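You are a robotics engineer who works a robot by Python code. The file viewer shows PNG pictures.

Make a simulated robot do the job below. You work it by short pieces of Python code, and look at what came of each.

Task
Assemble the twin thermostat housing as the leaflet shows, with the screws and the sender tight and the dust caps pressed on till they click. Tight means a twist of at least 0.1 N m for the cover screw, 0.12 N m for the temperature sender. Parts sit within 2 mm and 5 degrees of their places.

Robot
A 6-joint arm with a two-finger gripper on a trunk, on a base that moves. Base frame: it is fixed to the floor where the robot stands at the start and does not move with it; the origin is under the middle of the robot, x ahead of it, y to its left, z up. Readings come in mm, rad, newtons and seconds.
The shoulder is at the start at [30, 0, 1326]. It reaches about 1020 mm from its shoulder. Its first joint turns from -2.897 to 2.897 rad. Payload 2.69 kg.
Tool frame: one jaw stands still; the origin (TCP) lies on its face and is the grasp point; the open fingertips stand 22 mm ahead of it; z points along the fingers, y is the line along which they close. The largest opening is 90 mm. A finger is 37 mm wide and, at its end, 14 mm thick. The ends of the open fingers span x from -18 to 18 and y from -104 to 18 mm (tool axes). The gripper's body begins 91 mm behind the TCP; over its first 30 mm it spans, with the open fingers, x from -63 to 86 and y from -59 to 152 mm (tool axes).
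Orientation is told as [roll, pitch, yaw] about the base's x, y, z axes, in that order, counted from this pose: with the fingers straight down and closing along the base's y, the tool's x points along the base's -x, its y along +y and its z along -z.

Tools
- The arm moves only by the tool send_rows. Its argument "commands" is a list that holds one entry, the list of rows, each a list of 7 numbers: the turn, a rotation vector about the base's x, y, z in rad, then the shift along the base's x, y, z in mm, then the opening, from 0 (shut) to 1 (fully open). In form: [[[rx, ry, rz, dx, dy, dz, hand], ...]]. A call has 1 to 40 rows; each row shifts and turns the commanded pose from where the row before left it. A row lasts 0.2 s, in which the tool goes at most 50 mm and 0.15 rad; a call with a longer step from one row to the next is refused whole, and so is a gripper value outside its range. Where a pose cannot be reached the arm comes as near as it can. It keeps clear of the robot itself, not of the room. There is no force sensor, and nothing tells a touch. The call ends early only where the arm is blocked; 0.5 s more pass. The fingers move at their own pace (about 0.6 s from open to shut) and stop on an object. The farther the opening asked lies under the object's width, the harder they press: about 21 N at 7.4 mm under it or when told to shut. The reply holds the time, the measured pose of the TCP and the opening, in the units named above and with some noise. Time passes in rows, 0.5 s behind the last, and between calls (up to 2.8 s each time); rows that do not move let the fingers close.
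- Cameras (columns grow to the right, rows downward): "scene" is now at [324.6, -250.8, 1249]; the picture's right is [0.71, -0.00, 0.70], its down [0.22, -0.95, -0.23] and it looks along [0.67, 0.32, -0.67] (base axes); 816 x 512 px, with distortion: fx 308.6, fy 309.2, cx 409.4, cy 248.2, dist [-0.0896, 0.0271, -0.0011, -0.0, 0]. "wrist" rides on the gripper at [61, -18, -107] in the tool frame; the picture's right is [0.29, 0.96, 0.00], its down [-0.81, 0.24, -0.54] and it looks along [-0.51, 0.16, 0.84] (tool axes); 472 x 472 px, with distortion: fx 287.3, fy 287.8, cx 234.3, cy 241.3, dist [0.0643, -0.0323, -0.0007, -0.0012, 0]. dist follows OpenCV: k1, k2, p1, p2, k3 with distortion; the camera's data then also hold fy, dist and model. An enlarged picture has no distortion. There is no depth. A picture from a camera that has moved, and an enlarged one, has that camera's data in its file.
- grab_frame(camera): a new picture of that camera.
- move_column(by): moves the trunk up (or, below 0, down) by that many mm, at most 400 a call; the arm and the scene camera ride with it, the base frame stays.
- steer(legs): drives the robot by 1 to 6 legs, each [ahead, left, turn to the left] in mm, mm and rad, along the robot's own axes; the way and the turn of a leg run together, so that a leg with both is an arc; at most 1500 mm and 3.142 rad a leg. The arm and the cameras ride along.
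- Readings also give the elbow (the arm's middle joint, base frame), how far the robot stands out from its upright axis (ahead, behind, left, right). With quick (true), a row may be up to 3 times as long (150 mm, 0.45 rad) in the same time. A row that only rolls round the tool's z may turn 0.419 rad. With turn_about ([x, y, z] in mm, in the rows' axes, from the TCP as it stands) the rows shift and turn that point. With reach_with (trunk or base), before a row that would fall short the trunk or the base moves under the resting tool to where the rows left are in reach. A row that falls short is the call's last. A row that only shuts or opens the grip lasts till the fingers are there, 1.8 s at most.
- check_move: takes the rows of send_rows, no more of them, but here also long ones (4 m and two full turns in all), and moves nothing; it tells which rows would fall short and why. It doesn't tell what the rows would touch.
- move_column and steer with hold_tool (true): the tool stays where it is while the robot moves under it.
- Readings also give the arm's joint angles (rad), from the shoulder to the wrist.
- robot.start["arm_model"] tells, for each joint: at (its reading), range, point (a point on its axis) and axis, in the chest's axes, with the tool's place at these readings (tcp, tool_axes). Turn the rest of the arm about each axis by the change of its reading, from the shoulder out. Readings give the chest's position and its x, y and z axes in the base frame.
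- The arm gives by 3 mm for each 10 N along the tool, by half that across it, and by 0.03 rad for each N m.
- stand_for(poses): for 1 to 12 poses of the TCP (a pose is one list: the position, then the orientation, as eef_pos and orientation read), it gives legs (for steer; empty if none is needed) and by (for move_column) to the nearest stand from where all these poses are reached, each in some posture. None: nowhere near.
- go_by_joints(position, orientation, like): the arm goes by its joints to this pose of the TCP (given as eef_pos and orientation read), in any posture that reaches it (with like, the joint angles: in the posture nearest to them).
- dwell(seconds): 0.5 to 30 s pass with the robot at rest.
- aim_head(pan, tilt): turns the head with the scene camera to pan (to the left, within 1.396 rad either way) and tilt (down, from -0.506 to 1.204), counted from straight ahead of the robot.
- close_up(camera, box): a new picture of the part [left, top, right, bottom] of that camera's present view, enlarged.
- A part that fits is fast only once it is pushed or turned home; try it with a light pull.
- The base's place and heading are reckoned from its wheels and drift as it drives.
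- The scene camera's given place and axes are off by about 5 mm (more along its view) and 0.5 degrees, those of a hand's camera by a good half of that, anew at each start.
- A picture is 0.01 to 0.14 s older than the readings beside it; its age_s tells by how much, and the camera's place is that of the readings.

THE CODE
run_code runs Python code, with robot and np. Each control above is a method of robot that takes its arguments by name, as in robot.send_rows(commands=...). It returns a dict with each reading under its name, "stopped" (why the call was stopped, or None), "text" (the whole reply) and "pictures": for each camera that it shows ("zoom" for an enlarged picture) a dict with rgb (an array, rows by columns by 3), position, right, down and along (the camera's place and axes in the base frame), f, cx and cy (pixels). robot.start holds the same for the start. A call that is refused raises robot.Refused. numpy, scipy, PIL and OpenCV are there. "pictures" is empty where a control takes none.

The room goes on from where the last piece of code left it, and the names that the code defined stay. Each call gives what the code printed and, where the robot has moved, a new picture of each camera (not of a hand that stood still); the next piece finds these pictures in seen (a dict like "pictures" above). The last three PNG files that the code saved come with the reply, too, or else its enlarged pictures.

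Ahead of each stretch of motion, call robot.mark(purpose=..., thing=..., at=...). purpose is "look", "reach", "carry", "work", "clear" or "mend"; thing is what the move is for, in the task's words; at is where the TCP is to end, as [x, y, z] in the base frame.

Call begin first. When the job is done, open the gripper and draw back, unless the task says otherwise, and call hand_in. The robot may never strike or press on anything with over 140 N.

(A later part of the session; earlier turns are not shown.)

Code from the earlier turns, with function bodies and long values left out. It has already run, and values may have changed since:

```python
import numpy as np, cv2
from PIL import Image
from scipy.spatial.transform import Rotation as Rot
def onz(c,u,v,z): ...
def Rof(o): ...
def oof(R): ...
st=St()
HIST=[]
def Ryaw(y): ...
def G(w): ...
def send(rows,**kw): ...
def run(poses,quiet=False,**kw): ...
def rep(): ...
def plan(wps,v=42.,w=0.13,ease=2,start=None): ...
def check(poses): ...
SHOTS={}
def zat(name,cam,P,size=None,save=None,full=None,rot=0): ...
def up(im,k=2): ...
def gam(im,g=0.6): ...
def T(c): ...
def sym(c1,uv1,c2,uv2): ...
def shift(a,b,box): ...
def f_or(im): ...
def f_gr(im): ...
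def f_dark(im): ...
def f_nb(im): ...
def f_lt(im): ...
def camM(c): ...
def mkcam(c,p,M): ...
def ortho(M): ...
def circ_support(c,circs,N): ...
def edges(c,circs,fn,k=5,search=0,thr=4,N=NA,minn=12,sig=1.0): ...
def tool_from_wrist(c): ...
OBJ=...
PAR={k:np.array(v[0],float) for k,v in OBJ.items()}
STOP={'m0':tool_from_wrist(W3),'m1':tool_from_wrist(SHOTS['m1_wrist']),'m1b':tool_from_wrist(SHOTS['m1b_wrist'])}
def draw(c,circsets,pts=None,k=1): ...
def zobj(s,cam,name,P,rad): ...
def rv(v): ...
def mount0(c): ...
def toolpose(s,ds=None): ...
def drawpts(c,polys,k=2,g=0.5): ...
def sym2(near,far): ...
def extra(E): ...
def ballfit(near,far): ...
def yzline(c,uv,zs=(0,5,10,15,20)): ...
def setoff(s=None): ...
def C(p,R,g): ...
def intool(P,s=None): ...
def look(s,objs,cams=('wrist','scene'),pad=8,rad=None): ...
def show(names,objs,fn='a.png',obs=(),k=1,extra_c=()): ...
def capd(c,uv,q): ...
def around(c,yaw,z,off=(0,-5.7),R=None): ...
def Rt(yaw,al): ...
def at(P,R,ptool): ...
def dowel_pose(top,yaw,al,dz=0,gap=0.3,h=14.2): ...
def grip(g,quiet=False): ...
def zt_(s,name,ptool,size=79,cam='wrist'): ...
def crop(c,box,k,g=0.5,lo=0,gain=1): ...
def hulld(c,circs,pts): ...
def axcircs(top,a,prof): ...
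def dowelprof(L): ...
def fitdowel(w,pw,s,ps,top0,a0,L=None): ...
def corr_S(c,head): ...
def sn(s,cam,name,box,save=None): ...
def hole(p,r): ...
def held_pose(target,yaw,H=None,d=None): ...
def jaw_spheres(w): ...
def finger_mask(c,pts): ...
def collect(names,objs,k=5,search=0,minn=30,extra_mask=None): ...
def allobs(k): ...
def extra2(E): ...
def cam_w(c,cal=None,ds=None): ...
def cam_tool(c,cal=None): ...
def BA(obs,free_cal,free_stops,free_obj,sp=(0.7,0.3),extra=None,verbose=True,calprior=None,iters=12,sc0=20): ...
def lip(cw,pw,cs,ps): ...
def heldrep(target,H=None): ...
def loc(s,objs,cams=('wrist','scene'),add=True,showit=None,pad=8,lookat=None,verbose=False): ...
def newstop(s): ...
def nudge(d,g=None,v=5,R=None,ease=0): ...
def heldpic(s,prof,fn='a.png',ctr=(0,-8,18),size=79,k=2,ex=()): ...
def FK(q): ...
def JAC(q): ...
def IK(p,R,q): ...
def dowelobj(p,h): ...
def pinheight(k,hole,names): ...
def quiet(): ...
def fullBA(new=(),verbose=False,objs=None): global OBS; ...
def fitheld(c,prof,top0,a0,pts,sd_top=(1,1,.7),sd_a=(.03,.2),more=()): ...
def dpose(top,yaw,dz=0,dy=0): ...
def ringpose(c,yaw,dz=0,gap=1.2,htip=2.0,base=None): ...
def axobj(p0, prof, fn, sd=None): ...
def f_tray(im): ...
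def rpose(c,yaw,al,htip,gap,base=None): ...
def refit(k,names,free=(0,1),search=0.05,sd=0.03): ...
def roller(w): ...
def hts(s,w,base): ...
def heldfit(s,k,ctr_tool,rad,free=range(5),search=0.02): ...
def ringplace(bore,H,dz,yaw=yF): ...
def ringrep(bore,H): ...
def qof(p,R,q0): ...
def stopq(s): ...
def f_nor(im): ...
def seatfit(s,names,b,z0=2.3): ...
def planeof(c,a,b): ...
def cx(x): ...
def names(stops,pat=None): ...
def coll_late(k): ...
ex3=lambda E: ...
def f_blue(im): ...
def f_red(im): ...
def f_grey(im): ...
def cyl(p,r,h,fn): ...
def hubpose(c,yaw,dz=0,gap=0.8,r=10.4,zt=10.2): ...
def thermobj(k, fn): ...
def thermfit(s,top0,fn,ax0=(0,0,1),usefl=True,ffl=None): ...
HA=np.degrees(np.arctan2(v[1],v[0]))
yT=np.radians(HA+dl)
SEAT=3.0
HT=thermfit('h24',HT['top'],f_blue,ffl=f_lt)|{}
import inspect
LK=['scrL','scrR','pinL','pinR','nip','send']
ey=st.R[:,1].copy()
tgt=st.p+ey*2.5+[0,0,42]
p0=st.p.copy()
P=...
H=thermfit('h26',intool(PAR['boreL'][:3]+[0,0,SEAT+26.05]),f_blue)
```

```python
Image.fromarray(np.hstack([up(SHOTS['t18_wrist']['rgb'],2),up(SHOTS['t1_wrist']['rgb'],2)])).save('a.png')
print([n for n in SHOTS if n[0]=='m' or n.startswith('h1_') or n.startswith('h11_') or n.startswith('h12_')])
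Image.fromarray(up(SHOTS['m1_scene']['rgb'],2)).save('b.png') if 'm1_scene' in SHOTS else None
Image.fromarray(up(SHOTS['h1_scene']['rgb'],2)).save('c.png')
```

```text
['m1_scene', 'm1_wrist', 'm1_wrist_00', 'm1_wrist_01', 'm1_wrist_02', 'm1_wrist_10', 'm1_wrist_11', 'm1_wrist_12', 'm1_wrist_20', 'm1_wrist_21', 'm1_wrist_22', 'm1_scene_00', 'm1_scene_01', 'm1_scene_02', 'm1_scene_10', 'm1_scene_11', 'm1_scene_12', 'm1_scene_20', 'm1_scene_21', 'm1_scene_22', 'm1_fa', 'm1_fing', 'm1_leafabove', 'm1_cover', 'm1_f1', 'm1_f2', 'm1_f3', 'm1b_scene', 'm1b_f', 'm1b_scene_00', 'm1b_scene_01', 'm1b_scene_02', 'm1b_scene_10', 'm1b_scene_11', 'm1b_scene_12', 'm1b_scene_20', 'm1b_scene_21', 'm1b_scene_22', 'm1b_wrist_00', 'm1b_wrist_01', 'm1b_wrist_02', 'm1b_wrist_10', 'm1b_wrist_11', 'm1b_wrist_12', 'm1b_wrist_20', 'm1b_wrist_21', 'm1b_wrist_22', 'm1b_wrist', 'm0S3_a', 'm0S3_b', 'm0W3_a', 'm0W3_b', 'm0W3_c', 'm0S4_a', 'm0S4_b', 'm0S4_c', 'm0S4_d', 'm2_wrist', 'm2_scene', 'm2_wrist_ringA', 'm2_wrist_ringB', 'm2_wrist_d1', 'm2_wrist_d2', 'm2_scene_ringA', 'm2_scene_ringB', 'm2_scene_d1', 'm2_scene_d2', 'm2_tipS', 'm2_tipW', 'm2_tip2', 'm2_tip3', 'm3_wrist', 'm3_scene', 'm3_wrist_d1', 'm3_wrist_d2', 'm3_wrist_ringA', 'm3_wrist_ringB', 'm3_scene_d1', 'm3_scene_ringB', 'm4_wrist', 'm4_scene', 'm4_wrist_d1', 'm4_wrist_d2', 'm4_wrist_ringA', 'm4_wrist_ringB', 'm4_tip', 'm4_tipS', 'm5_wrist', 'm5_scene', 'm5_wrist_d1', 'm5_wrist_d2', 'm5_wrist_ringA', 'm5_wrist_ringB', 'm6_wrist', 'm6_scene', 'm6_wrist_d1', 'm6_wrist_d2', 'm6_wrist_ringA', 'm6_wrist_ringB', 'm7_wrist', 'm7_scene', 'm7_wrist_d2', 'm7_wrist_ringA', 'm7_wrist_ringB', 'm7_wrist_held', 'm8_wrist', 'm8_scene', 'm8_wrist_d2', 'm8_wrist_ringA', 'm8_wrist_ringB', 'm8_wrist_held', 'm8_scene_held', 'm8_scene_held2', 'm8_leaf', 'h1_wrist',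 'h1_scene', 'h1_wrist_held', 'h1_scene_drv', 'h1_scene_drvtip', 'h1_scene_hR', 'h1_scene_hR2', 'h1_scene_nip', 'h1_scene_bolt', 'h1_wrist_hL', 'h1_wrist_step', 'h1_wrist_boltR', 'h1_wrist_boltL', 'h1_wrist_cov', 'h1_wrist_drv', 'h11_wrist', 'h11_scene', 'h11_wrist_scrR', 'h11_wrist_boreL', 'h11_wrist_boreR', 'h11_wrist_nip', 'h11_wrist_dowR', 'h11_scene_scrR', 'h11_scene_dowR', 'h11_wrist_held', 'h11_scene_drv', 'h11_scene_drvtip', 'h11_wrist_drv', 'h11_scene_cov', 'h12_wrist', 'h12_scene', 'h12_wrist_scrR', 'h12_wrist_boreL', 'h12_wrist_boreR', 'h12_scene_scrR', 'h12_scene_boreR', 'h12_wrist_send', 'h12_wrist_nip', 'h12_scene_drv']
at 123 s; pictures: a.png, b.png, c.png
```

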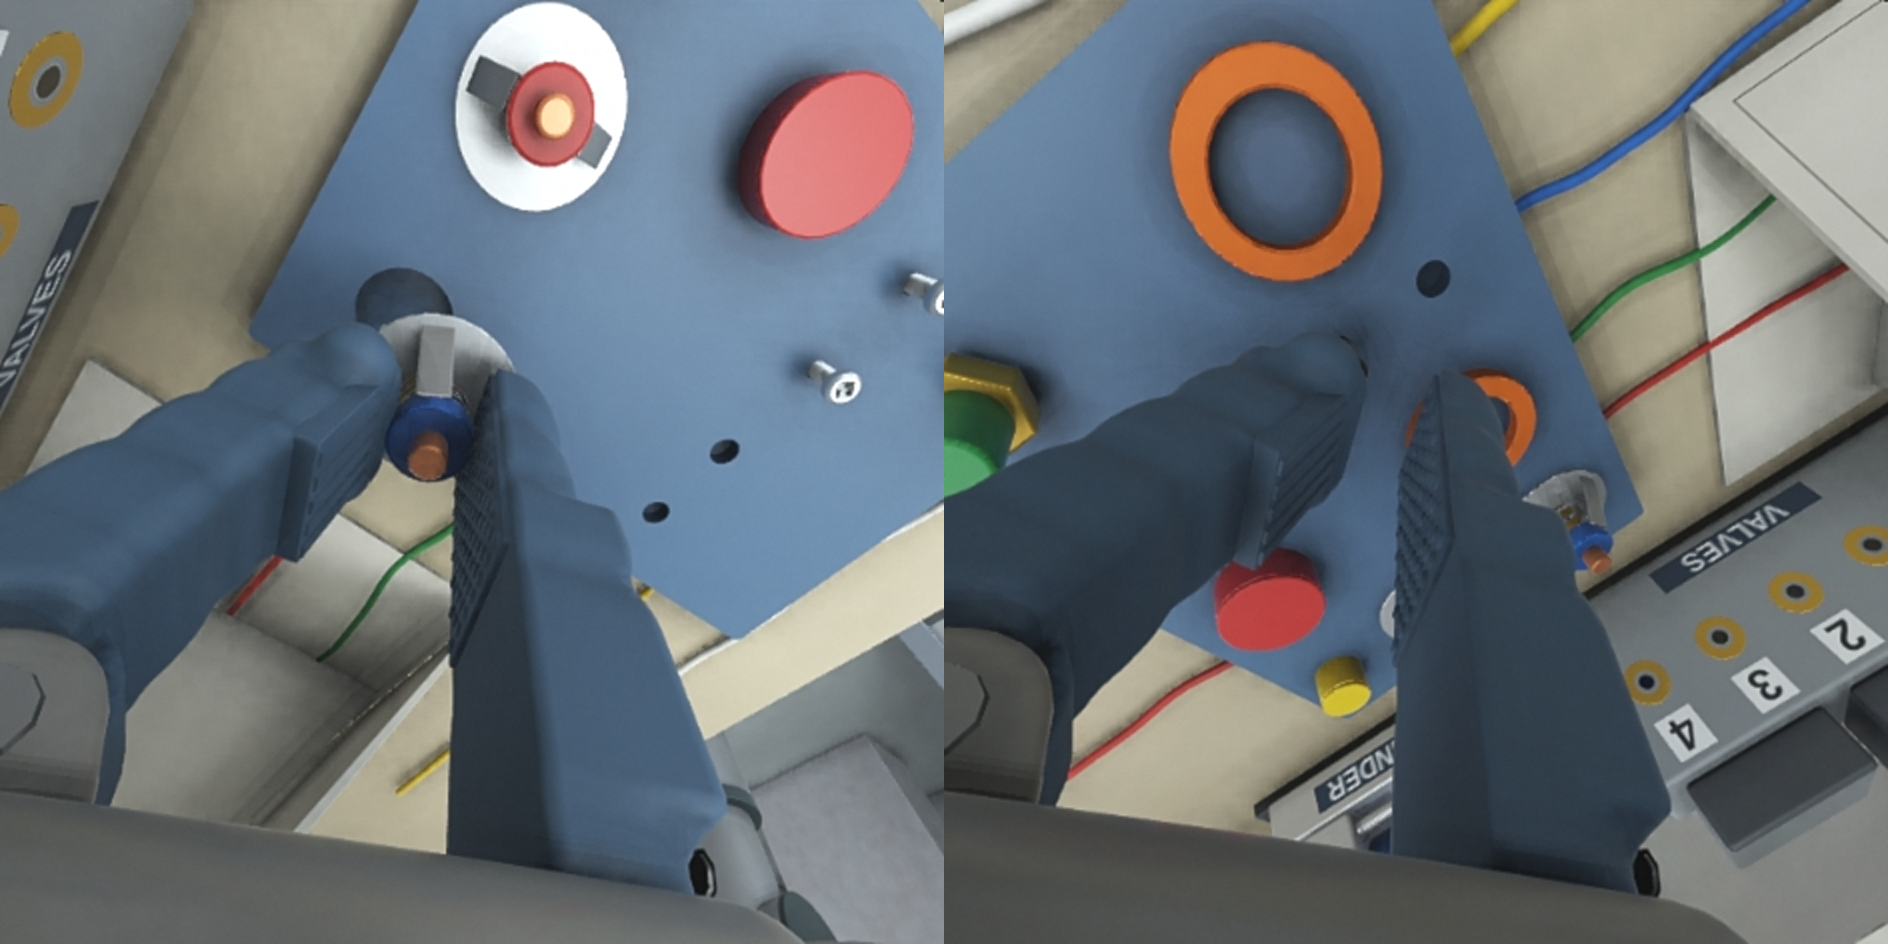

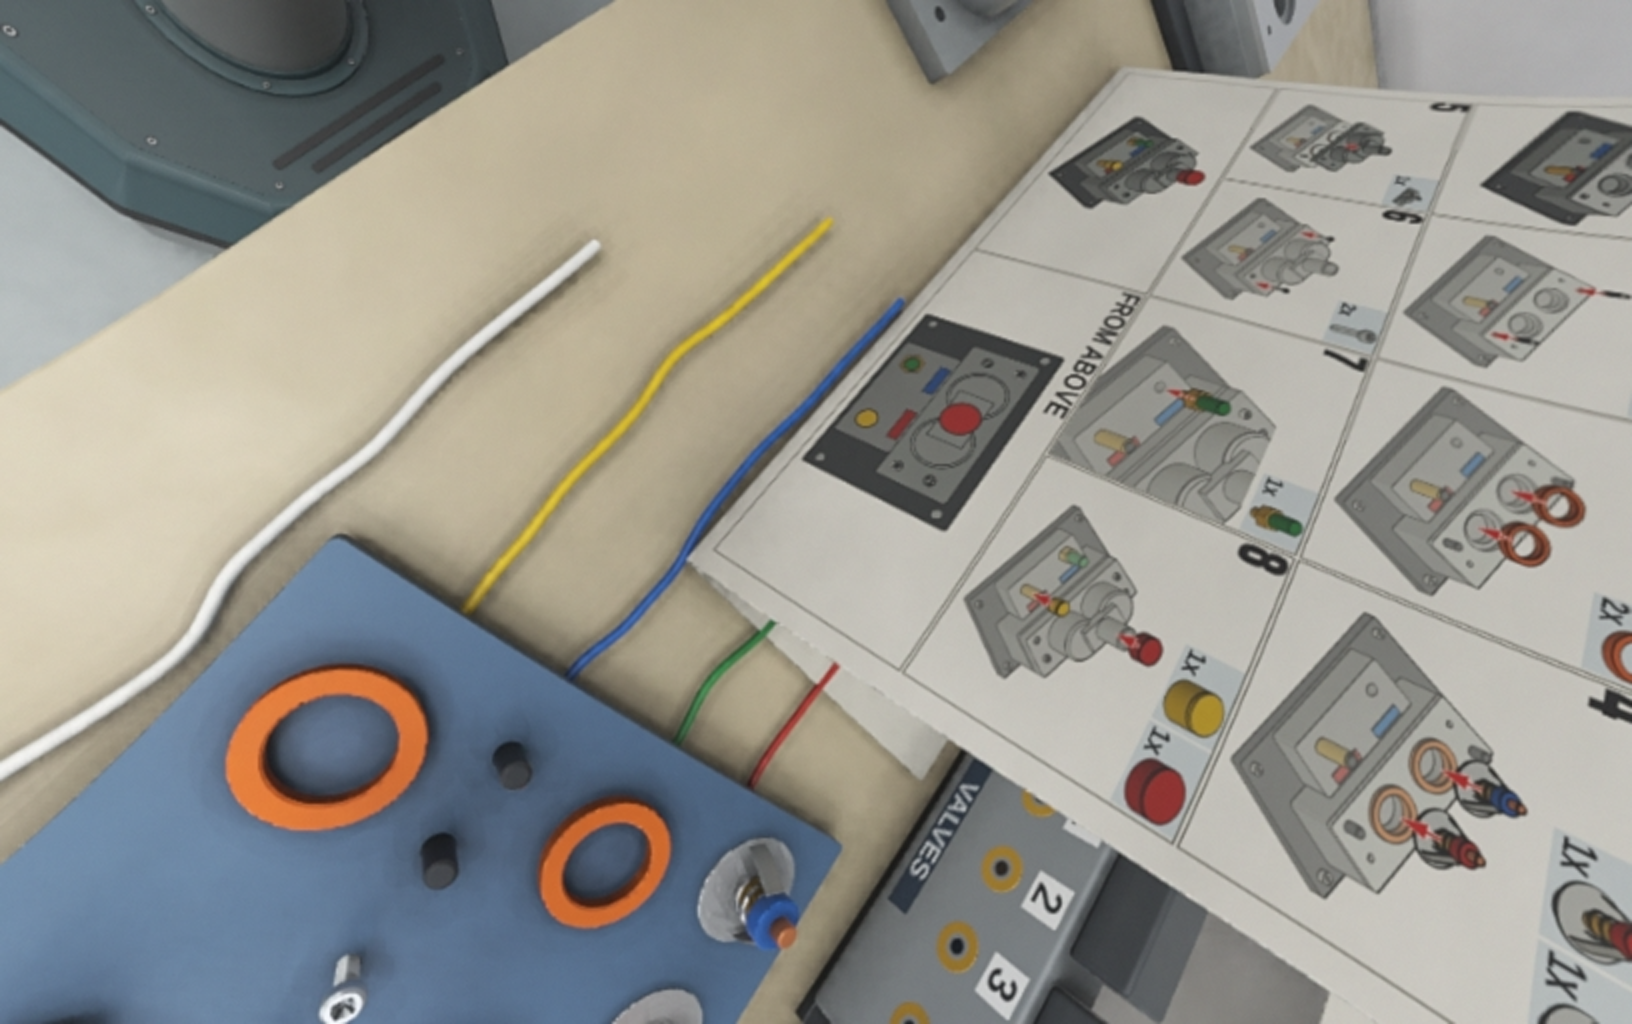

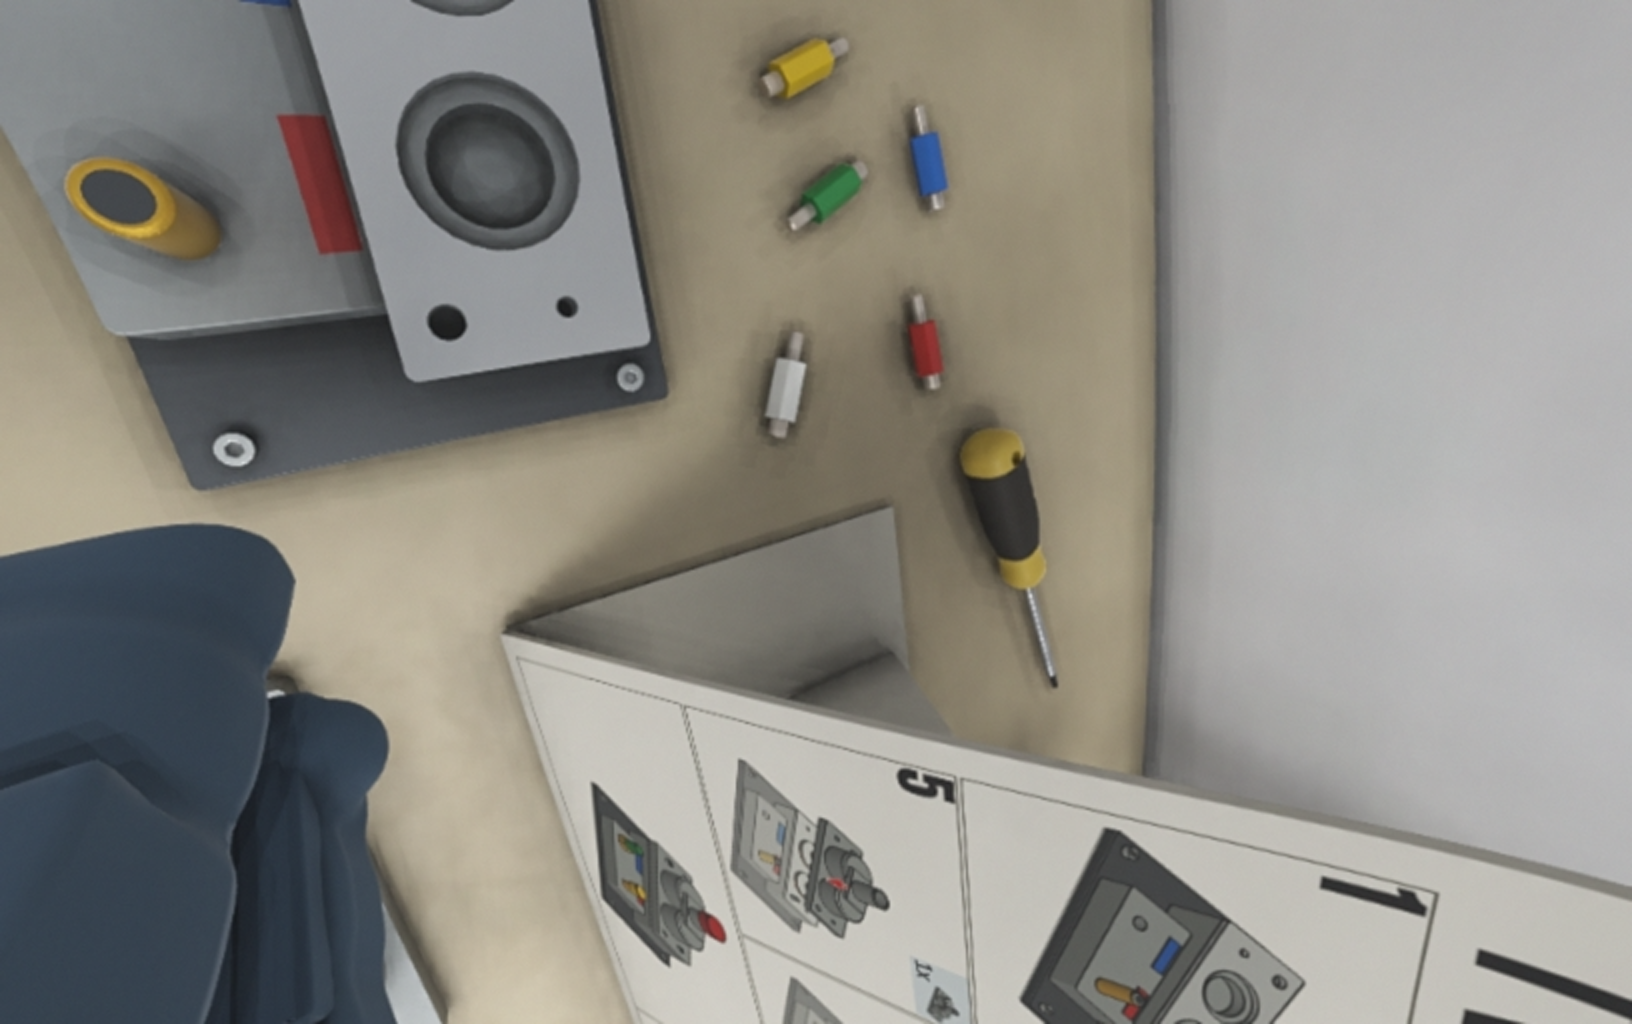

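```python
cs=cam_tool(SHOTS['h26_scene']);print(cs['position'],cs['along'])
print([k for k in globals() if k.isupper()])
cR=np.array([647.3,-383.15,914.5])
for yw in(13,28,35):
    p,R=hubpose(cR,np.radians(yw))
    print(yw,p,'cam',p+R@cs['position'],[ (p+R@np.array(c)).round(0).tolist() for c in([-63,152,-91],[86,152,-91],[-83,125,-91],[-63,-59,-91])])
print(np.degrees(yT),HA)
```

```text
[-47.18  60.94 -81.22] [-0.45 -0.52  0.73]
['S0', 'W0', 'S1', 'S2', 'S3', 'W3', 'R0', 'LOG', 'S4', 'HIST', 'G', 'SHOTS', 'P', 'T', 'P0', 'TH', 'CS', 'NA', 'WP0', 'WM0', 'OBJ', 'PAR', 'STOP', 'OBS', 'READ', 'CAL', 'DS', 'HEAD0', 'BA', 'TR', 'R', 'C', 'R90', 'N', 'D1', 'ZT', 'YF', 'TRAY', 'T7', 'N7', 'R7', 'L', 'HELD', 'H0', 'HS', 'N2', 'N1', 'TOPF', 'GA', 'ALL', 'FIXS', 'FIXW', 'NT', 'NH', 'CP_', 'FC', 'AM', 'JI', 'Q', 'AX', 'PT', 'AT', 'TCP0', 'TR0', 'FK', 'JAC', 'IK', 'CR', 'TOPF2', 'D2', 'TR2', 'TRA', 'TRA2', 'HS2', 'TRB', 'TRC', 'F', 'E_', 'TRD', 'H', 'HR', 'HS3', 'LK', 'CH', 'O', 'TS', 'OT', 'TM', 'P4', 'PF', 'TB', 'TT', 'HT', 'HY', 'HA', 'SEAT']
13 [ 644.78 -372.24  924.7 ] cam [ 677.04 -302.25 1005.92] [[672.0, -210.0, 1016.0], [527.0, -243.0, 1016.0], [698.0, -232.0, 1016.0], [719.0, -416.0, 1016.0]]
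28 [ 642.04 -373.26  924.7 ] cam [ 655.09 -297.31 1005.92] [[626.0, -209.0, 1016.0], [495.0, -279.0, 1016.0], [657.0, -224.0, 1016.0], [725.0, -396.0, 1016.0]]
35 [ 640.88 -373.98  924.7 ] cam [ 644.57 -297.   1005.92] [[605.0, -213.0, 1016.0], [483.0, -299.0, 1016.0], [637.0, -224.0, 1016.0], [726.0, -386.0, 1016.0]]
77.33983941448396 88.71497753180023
at 123 s; pictures: none, as the robot has not moved
```

```python
def supp():
    out=[]
    for p,R,g,r in HIST:
        if r['head pan, tilt'][0]>-0.5: continue
        mp=np.array(r['eef_pos']);mR=Rof(r['orientation']);so=r['stands out'];bx,by,h=r['robot x, y, heading']
        if mR[2,2]>-0.97: continue
        for i,d in((0,[np.cos(h),np.sin(h),0]),(2,[-np.sin(h),np.cos(h),0]),(3,[np.sin(h),-np.cos(h),0])):
            if so[i]<275: continue
            d=np.array(d);e=so[i]-(mp-[bx,by,0])@d;dt=d@mR
            out.append((round(np.degrees(np.arctan2(dt[1],dt[0]))),round(e),round(dt[2],2),i,round(r['width'])))
    return sorted(set(out))
print(supp())
```

```text
[(-177, 81, np.float64(-0.01), 3, 46), (-177, 81, np.float64(-0.0), 3, 58), (-177, 82, np.float64(-0.01), 3, 46), (-177, 82, np.float64(-0.01), 3, 55), (-177, 82, np.float64(-0.01), 3, 66), (-177, 83, np.float64(-0.01), 3, 54), (-135, 58, np.float64(-0.0), 0, 30), (-125, 59, np.float64(0.0), 0, 15), (-120, 77, np.float64(-0.08), 0, 38), (-120, 80, np.float64(-0.09), 0, 44), (-120, 80, np.float64(-0.09), 0, 54), (-120, 82, np.float64(-0.1), 0, 52), (-103, 62, np.float64(-0.0), 0, 20), (-103, 62, np.float64(-0.0), 0, 31), (-103, 66, np.float64(-0.01), 0, 20), (-90, 57, np.float64(0.0), 0, 20), (-90, 59, np.float64(-0.0), 0, 20), (-68, 60, np.float64(-0.0), 0, 20), (-68, 61, np.float64(-0.0), 0, 20), (-68, 61, np.float64(0.0), 0, 29), (-68, 62, np.float64(-0.0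), 0, 25), (-45, 81, np.float64(-0.0), 3, 30), (-35, 84, np.float64(-0.0), 3, 15), (-30, 90, np.float64(-0.06), 3, 54), (-30, 90, np.float64(-0.05), 3, 44), (-30, 90, np.float64(-0.04), 3, 38), (-30, 91, np.float64(-0.05), 3, 54), (-30, 92, np.float64(-0.06), 3, 52), (0, 87, np.float64(-0.0), 3, 20), (0, 88, np.float64(-0.0), 3, 20), (2, 85, np.float64(0.0), 2, 46), (2, 85, np.float64(0.01), 2, 46), (2, 86, np.float64(-0.0), 2, 46), (2, 86, np.float64(-0.0), 2, 48), (2, 87, np.float64(-0.0), 2, 46), (22, 75, np.float64(-0.01), 3, 25), (22, 75, np.float64(-0.0), 3, 20), (22, 76, np.float64(-0.01), 3, 29), (92, 98, np.float64(0.09), 0, 46), (92, 98, np.float64(0.09), 0, 48), (92, 99, np.float64(0.09), 0, 46), (92, 100, np.float64(0.09), 0, 46), (92, 100, np.float64(0.09), 0, 48), (93, 80, np.float64(0.19), 0, 54), (93, 80, np.float64(0.2), 0, 46), (93, 81, np.float64(0.19), 0, 46), (93, 81, np.float64(0.19), 0, 66), (93, 81, np.float64(0.2), 0, 55), (93, 82, np.float64(0.19), 0, 54), (93, 82, np.float64(0.2), 0, 46), (93, 101, np.float64(0.06), 0, 58), (167, 100, np.float64(0.01), 2, 20), (167, 101, np.float64(0.0), 2, 31), (167, 102, np.float64(0.0), 2, 20), (167, 102, np.float64(0.01), 2, 20)]
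at 123 s; pictures: none, as the robot has not moved
```

```python
yR=np.radians(28)
st.dp=np.array([0.2,-0.8,-2.4]);st.dR=rv(np.array([-4,-2,3.])/1000)
p,R=hubpose(cR,yR,dz=32,gap=1.5)
W=[([535,350,1032],Ryaw(np.radians(74)),G(30)),([492,200,1036],Ryaw(np.radians(66)),G(30)),([484,-180,1032],Ryaw(np.radians(42)),G(30)),([535,-366,1008],Ryaw(np.radians(30)),G(30)),([620,-376,972],R,G(30)),C(p,R,G(30))]
P=plan(W);print(len(P),check(P))
```

```text
25 every row is in reach
at 123 s; pictures: scene, wrist
```

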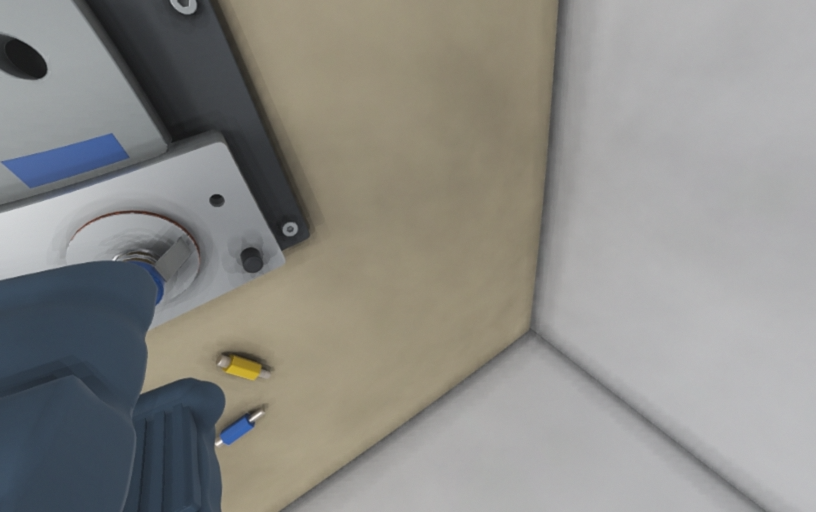

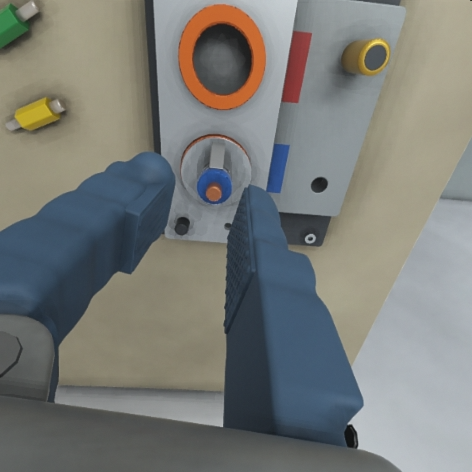

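```python
from scipy.spatial import HalfspaceIntersection,ConvexHull
SUP=[(-177,83),(-135,60),(-103,63),(-90,59),(-68,62),(-45,81),(-30,86),(0,88),(22,77),(92,113),(167,102)]
hs=np.array([[np.cos(np.radians(a)),np.sin(np.radians(a)),-e] for a,e in SUP]);V=HalfspaceIntersection(hs,np.zeros(2)).intersections;V=V[ConvexHull(V).vertices]
VV=np.vstack([np.linspace(V[i],V[(i+1)%len(V)],6) for i in range(len(V))])
HULL=np.vstack([np.c_[VV,np.full(len(VV),z)] for z in(-70,-100,-130,-160,-200)]+[[[x,y,z] for x in(-19,19) for y in(-50,19) for z in(24,-20,-50)]])
def leafd(X):
    X=np.atleast_2d(X);a=(528+0.54*(X[:,2]-884)-X[:,0])/np.hypot(1,.54);b=np.maximum(-226-X[:,1],X[:,1]-207);c=X[:,2]-1149;d=X[:,0]-735
    M=np.c_[a,b,c,d];return np.where((M>0).any(1),np.linalg.norm(np.maximum(M,0),axis=1),M.max(1))
def clear(P,extra=None):
    Hh=HULL if extra is None else np.vstack([HULL,extra])
    return [int(leafd(p+Hh@R.T).min()) for p,R,g in P]
cl=clear(P);print(V.round(0).tolist(),cl)
if min(cl)>8:
    robot.mark(purpose='reach',thing='red thermostat',at=[float(x) for x in P[-1][0]])
    run(P)
    TK=['flR','hubR','red','yel','hole1','hole2']
    o=loc('t19',TK,showit=['wrist_flR','wrist_red','scene_flR'])
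    print(intool(cR))
```

```text
[[-79.0, 110.0], [-87.0, 76.0], [-83.0, -2.0], [-26.0, -59.0], [-25.0, -59.0], [19.0, -59.0], [79.0, -35.0], [88.0, -20.0], [88.0, -12.0], [37.0, 114.0]] [126, 113, 103, 74, 52, 47, 45, 47, 48, 50, 51, 52, 53, 54, 55, 55, 56, 74, 68, 73, 61, 33, 15, 13, 12]
t 129.5 cmd [ 641.91 -373.44  954.3 ] [-0.004, 0.0, 0.492] meas [638.6, -372.8, 954.3] [0.0, -0.001, 0.489] err [-3.31  0.64 -0.  ] w 29.3 chest [3.8, -3.0, 1325.9] J [0.55, 1.269, 0.0, 1.009, 0.003, 0.857, -1.04]
good pts 739 in 12 poor [('wrist_yel', 'yel', 89, 0.8), ('wrist_hole1', 'hole1', 46, 0.8), ('scene_flR', 'yel', 22, 0.8), ('scene_hubR', 'yel', 22, 0.7), ('scene_yel', 'yel', 22, 0.8)] DS [ 1.9   0.55  0.55 -0.05 -0.14 -0.82]
true [ 641.4  -372.51  954.85] [-0.0001, -0.0035, 0.4848] cmd-true [ 0.52 -0.93 -0.55] [-5.54  1.21  6.92]
[ -0.12 -12.16  40.35]
at 130 s; pictures: scene, wrist, a.png
```

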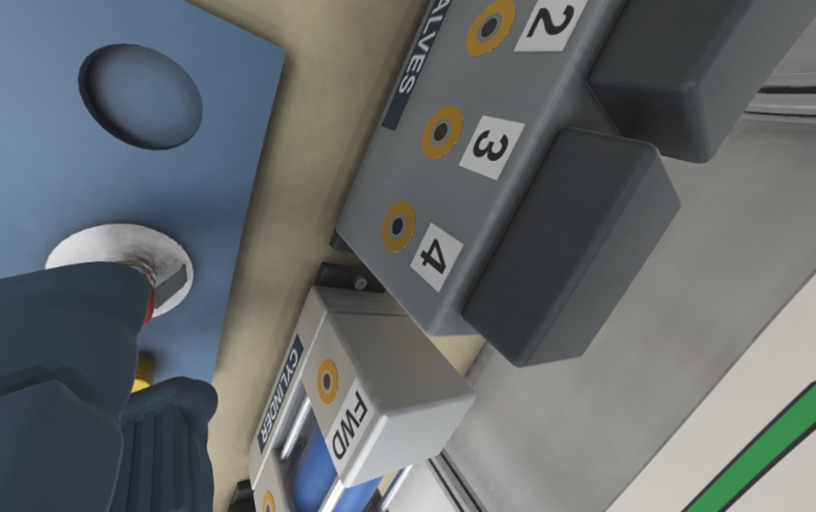

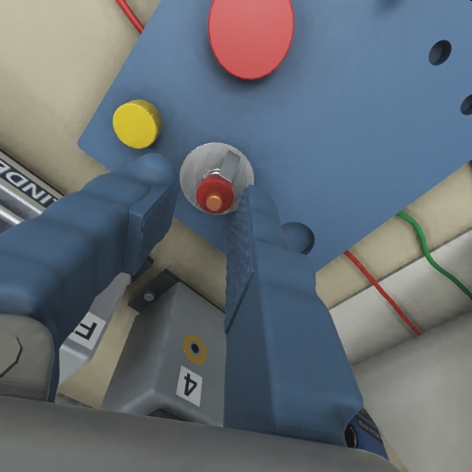

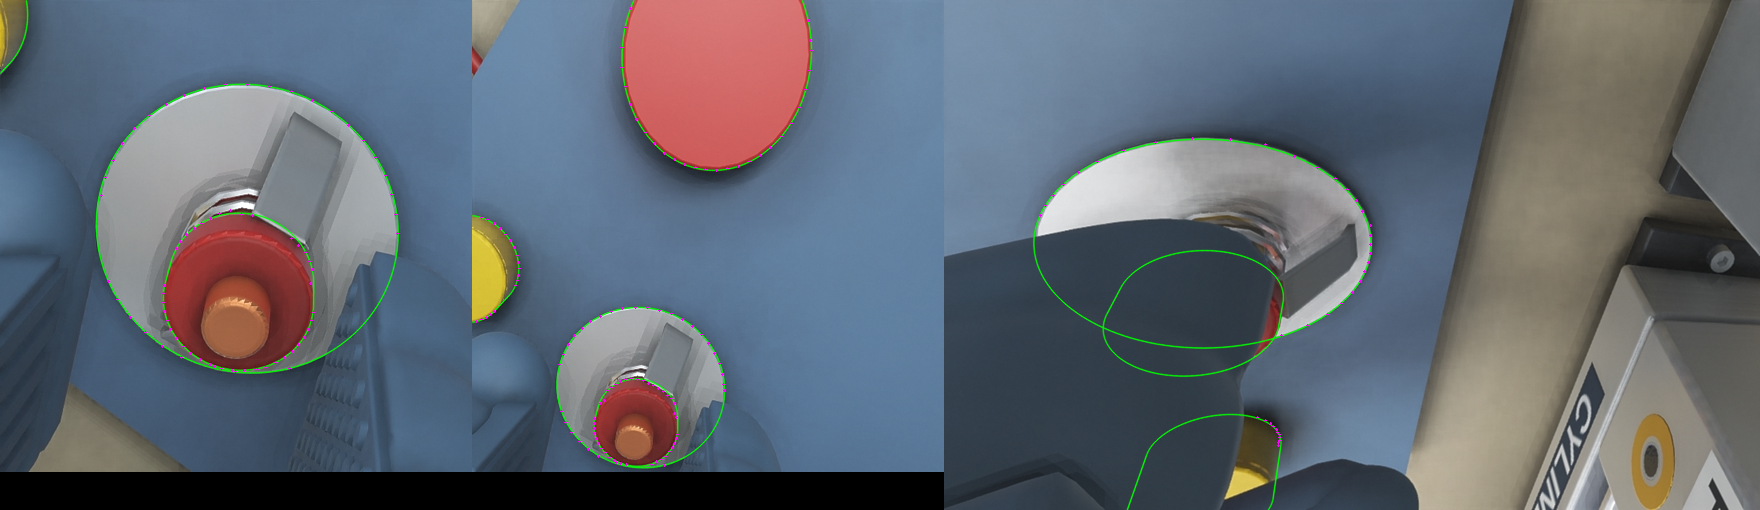

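```python
c=cam_w(SHOTS['t19_wrist_flR'])
a=onz(c,296,113,895);b=onz(c,342,142,895);m=(a+b)/2-cR
print(intool(a),intool(b),np.degrees(np.arctan2(m[1],m[0])),np.linalg.norm(m[:2]))
p,R=hubpose(cR,yR,dz=0,gap=1.0)
st.dp[2]=-1.3
robot.mark(purpose='reach',thing='red thermostat',at=[float(x) for x in p])
run(plan([C(p,R,G(26))],v=14,ease=1))
o=loc('t20',TK,lookat=['hubR','red','yel','hole1','hole2'],showit=['wrist_hubR','scene_hubR'])
print(intool(cR))
```

```text
[ 21.   -10.49  59.77] [18.96 -2.81 59.78] -167.60494509290595 20.778085487308935
t 130.8 cmd [ 642.47 -374.02  923.4 ] [-0.004, 0.004, 0.496] meas [640.1, -373.1, 925.5] [-0.006, 0.001, 0.488] err [-2.37  0.92  2.1 ] w 26.1 chest [4.0, -3.1, 1325.9] J [0.548, 1.326, 0.0, 0.97, -0.002, 0.836, -1.035]
good pts 104 in 2 poor [('wrist_hubR', 'flR', 16, 1.7), ('wrist_hubR', 'hubR', 55, 1.8), ('wrist_red', 'flR', 37, 1.7), ('wrist_red', 'hubR', 65, 1.1), ('wrist_red', 'red', 51, 2.0), ('scene_hubR', 'flR', 25, 1.1), ('scene_yel', 'flR', 23, 1.1)] DS [ 0.8   0.1   0.52 -0.06 -0.05  0.16]
true [ 641.86 -372.88  927.  ] [-0.0049, -0.0028, 0.4909] cmd-true [ 0.61 -1.14 -3.6 ] [-2.55  6.03  4.66]
[  0.08 -11.56  12.56]
at 131 s; pictures: scene, wrist, a.png
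```

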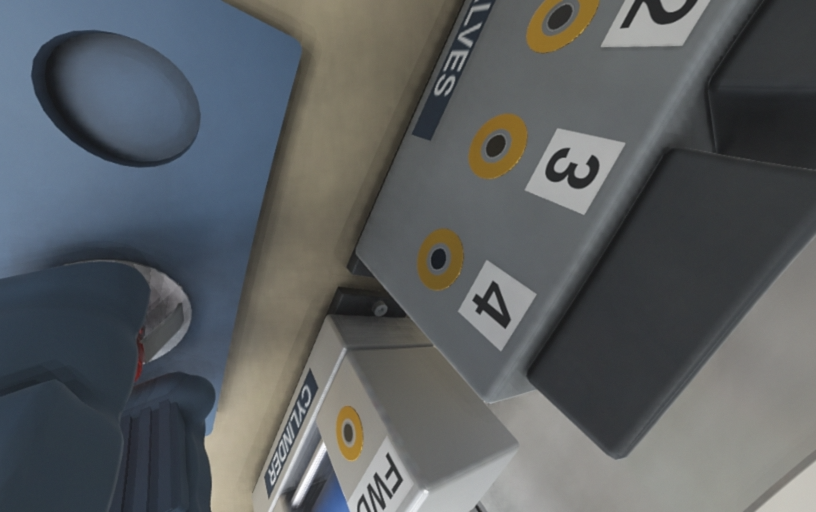

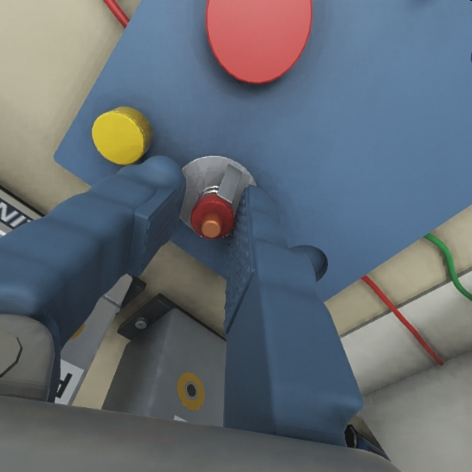

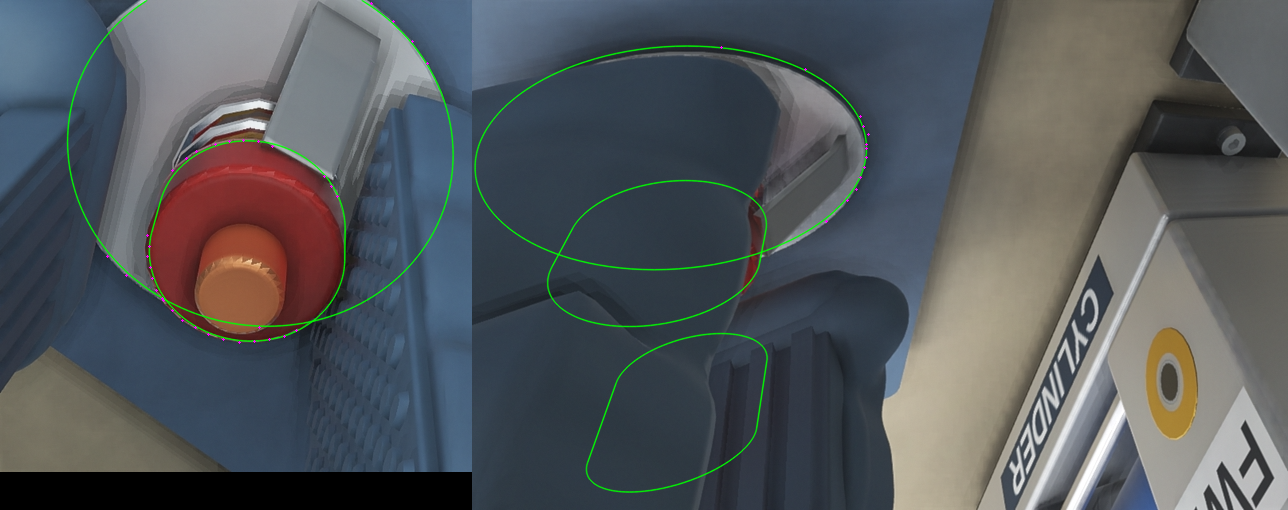

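```python
ey=st.R[:,1].copy()
tgt=st.p+[0,0,-1.7]-ey*0.4
robot.mark(purpose='reach',thing='red thermostat',at=[float(x) for x in tgt])
run([(tgt,st.R,G(24)),(tgt,st.R,G(12))])
o=loc('t21',TK,lookat=['hubR','red','yel'],showit=['wrist_hubR','scene_hubR'])
print(intool(cR))
```

```text
t 131.7 cmd [ 642.66 -374.37  921.7 ] [-0.004, 0.004, 0.496] meas [642.2, -373.1, 923.2] [-0.004, 0.001, 0.488] err [-0.46  1.27  1.5 ] w 19.8 chest [3.9, -3.1, 1325.9] J [0.548, 1.335, 0.0, 0.958, -0.002, 0.84, -1.035]
good pts 180 in 3 poor [('wrist_hubR', 'hubR', 42, 0.9), ('wrist_red', 'flR', 31, 1.3), ('wrist_red', 'red', 49, 1.4), ('scene_hubR', 'flR', 28, 1.6), ('scene_yel', 'flR', 22, 2.1)] DS [ 1.61  0.93  0.46  0.03  0.02 -0.15]
true [ 642.78 -373.06  923.96] [-0.0054, -0.0017, 0.4902] cmd-true [-0.13 -1.31 -2.26] [-1.6   5.26  5.4 ]
[  0.78 -10.97   9.52]
at 132 s; pictures: scene, wrist, a.png
```

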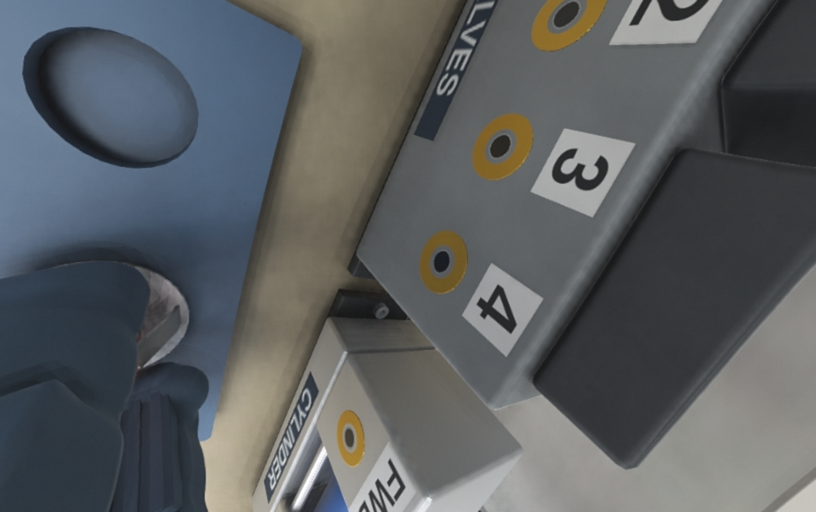

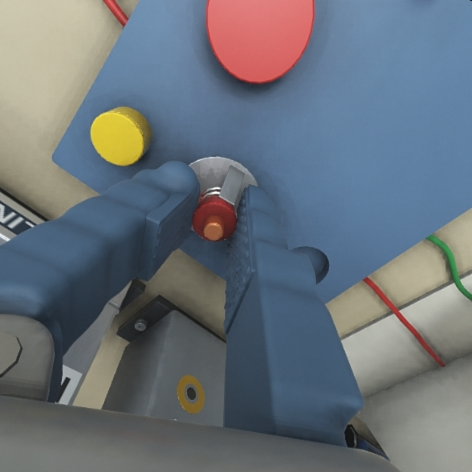

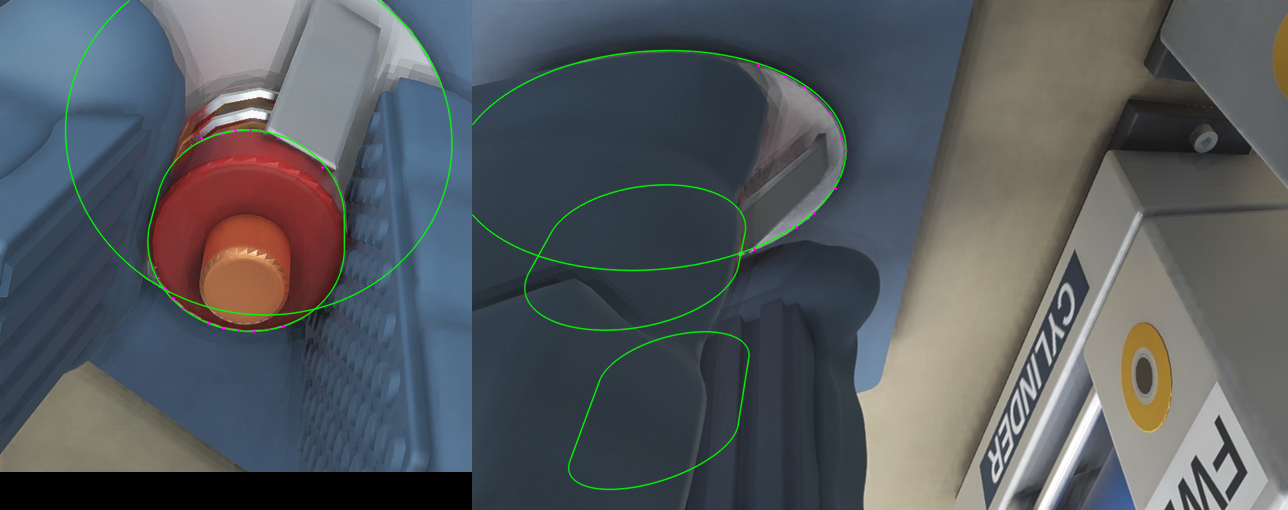

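```python
HT2=dict(top=np.array([0.7,-10.75,6.2]),ax=np.array([0,0,1.]),L=26.05)
yT2=np.radians(104.4)
st.dp=np.array([0.2,0.2,-1.2]);st.dR=rv(np.array([-1,-0.5,5.])/1000)
p,R=held_pose(PAR['boreR'][:3]+[0,0,SEAT+9.5],yT2,HT2);g=G(12);p0=st.p.copy()
W=[(p0+[0,0,14],st.R,g),(p0+[-14,-2,45],st.R,g),([535,-366,1012],Ryaw(np.radians(32)),g),([484,-180,1036],Ryaw(np.radians(50)),g),([490,190,1036],Ryaw(np.radians(92)),g),([545,325,1015],Ryaw(np.radians(102)),g),C(p+[0,0,14],R,g),C(p,R,g)]
P=plan(W);cl=clear(P);print(len(P),cl)
if min(cl)>8:
    robot.mark(purpose='carry',thing='red thermostat',at=[float(x) for x in P[-1][0]])
    run(P)
    o=loc('h27',LK)
    H=thermfit('h27',HT2['top'],f_red);heldrep(PAR['boreR'][:3]+[0,0,SEAT],H);heldrep(PAR['boreR'][:3]+[0,0,SEAT],HT2)
```

```text
25 [12, 14, 14, 40, 70, 75, 72, 68, 54, 54, 53, 52, 52, 51, 51, 51, 51, 51, 49, 42, 57, 57, 59, 62, 61]
t 137.9 cmd [565.29 349.52 972.83] [-0.0, 0.001, 1.827] meas [563.0, 349.8, 973.0] [0.004, -0.003, 1.82] err [-2.29  0.28  0.17] w 19.8 chest [5.6, 2.2, 1325.1] J [-0.581, 1.066, 0.0, 1.421, 0.005, 0.649, -1.243]
good pts 484 in 6 poor [('wrist_pinR', 'pinR', 89, 1.0)] DS [-0.14 -0.33  0.32 -0.27 -0.1  -0.19]
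true [562.21 350.05 974.16] [0.0009, -0.0023, 1.8204] cmd-true [ 3.08 -0.53 -1.33] [-2.98 -1.93  6.74]
in tool [  0.8  -10.79   6.21] [-0.001, -0.001, 1.0] [('h27_wrist_T', 'Th', 42, 0.3)]
part end - target [-2.85  0.71  9.61] axis [-0.001, 0.003, -1.0]
part end - target [-2.92  0.78  9.62] axis [-0.001, 0.002, -1.0]
at 138 s; pictures: scene, wrist, a.png
```

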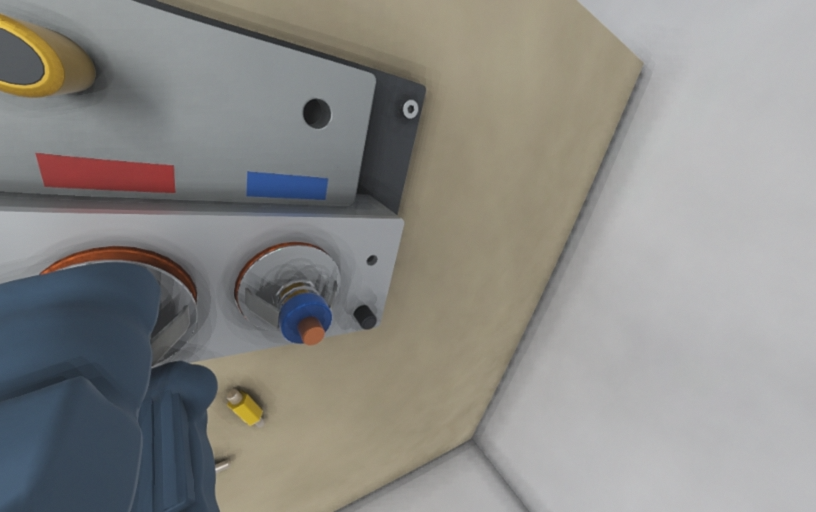

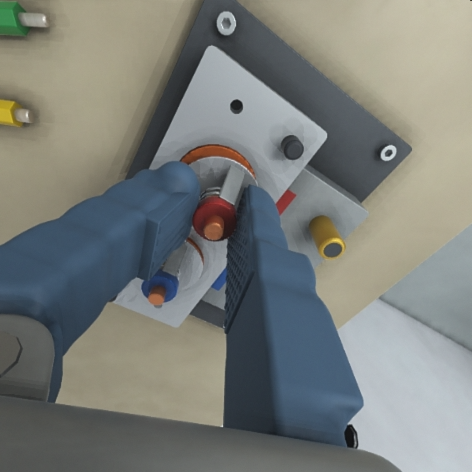

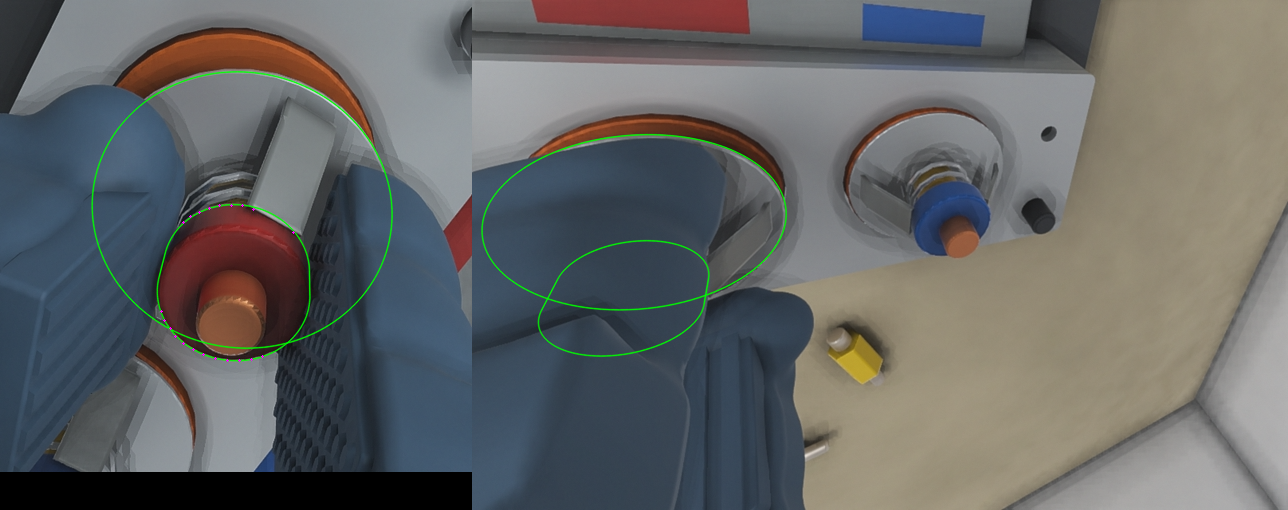

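```python
tgt=st.p+[2.6,-0.65,-9.8]
robot.mark(purpose='carry',thing='red thermostat',at=[float(x) for x in tgt])
run(plan([(st.p+[2.6,-0.65,-2.6],st.R,st.g),(tgt,st.R,st.g)],v=2.5,ease=0))
o=loc('h28',LK)
HT2=H
H=thermfit('h28',HT2['top'],f_red);heldrep(PAR['boreR'][:3]+[0,0,SEAT],H);heldrep(PAR['boreR'][:3]+[0,0,SEAT],HT2)
```

```text
t 139.2 cmd [567.89 348.87 963.03] [-0.0, 0.001, 1.827] meas [566.6, 349.1, 969.1] [0.0, -0.002, 1.818] err [-1.29  0.23  6.07] w 19.8 chest [3.6, 1.6, 1326.3] J [-0.578, 1.08, 0.0, 1.407, 0.003, 0.649, -1.244]
good pts 466 in 6 poor [('wrist_pinR', 'pinR', 90, 0.8)] DS [-0.12  0.22  0.4  -0.37 -0.02  0.11]
true [565.09 349.17 969.34] [-0.0018, -0.0011, 1.8201] cmd-true [ 2.81 -0.3  -6.31] [-2.55  0.97  7.01]
in tool [  0.81 -10.78   6.17] [-0.001, -0.001, 1.0] [('h28_wrist_T', 'Th', 43, 0.4)]
part end - target [ 0.12 -0.18  4.86] axis [0.002, 0.003, -1.0]
part end - target [ 0.12 -0.19  4.82] axis [0.002, 0.002, -1.0]
at 139 s; pictures: scene, wrist, a.png
```

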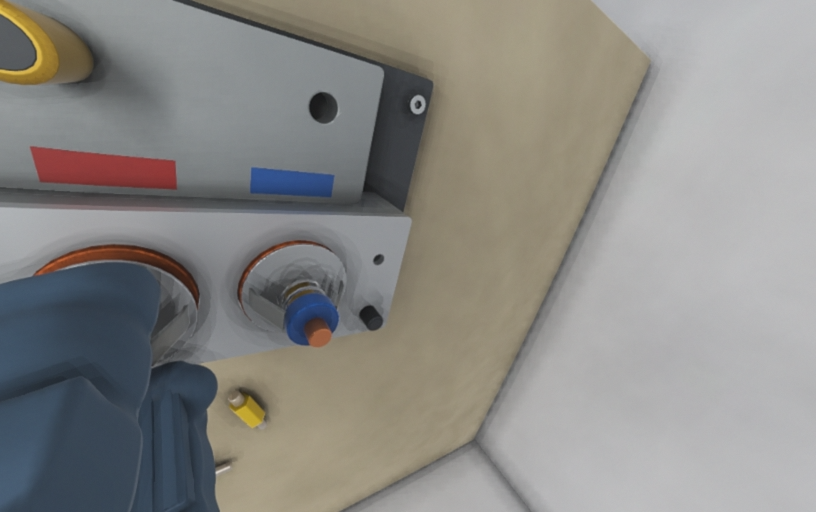

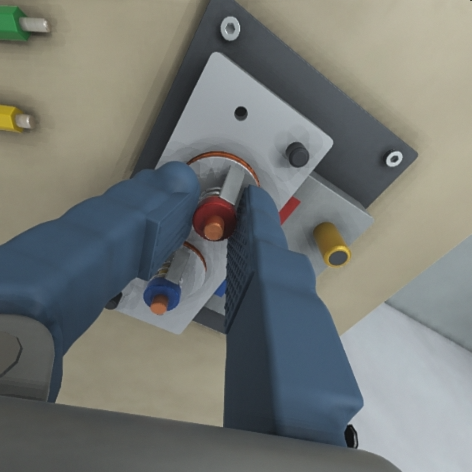

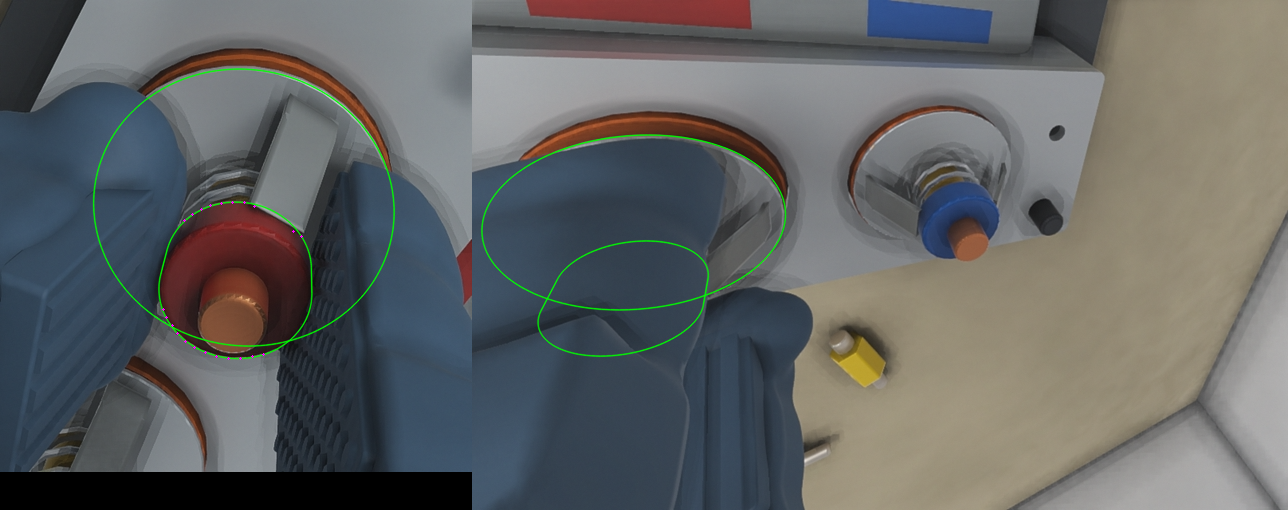

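```python
fl=PAR['Th'][:3]-[0,0,24.45]
c1=zobj('h28','wrist','fz',fl+[0,-20,0],13);c2=zobj('h28','scene','fz',fl+[-8,14,0],16)
OBJ['rgRt']=([*PAR['boreR'][:2],932.3,23.65],lambda q:[tuple(q)],f_or);PAR['rgRt']=np.array(OBJ['rgRt'][0])
OBJ['rgRi']=([*PAR['boreR'][:2],932.3,16.3],lambda q:[tuple(q)],f_or);PAR['rgRi']=np.array(OBJ['rgRi'][0])
show(['h28_wrist_fz','h28_scene_fz'],['Tf','rgRt','boreR'],'a.png')
Image.fromarray(np.hstack([up(c1['rgb'],2),np.pad(up(SHOTS['h24_wrist_rgR']['rgb'],2),((0,0),(0,0),(0,0)))])).save('b.png')
show(['h24_wrist_rgR'],['rgRt','rgRi','boreR'],'c.png',k=2)
```

```text
at 139 s; pictures: a.png, b.png, c.png
```

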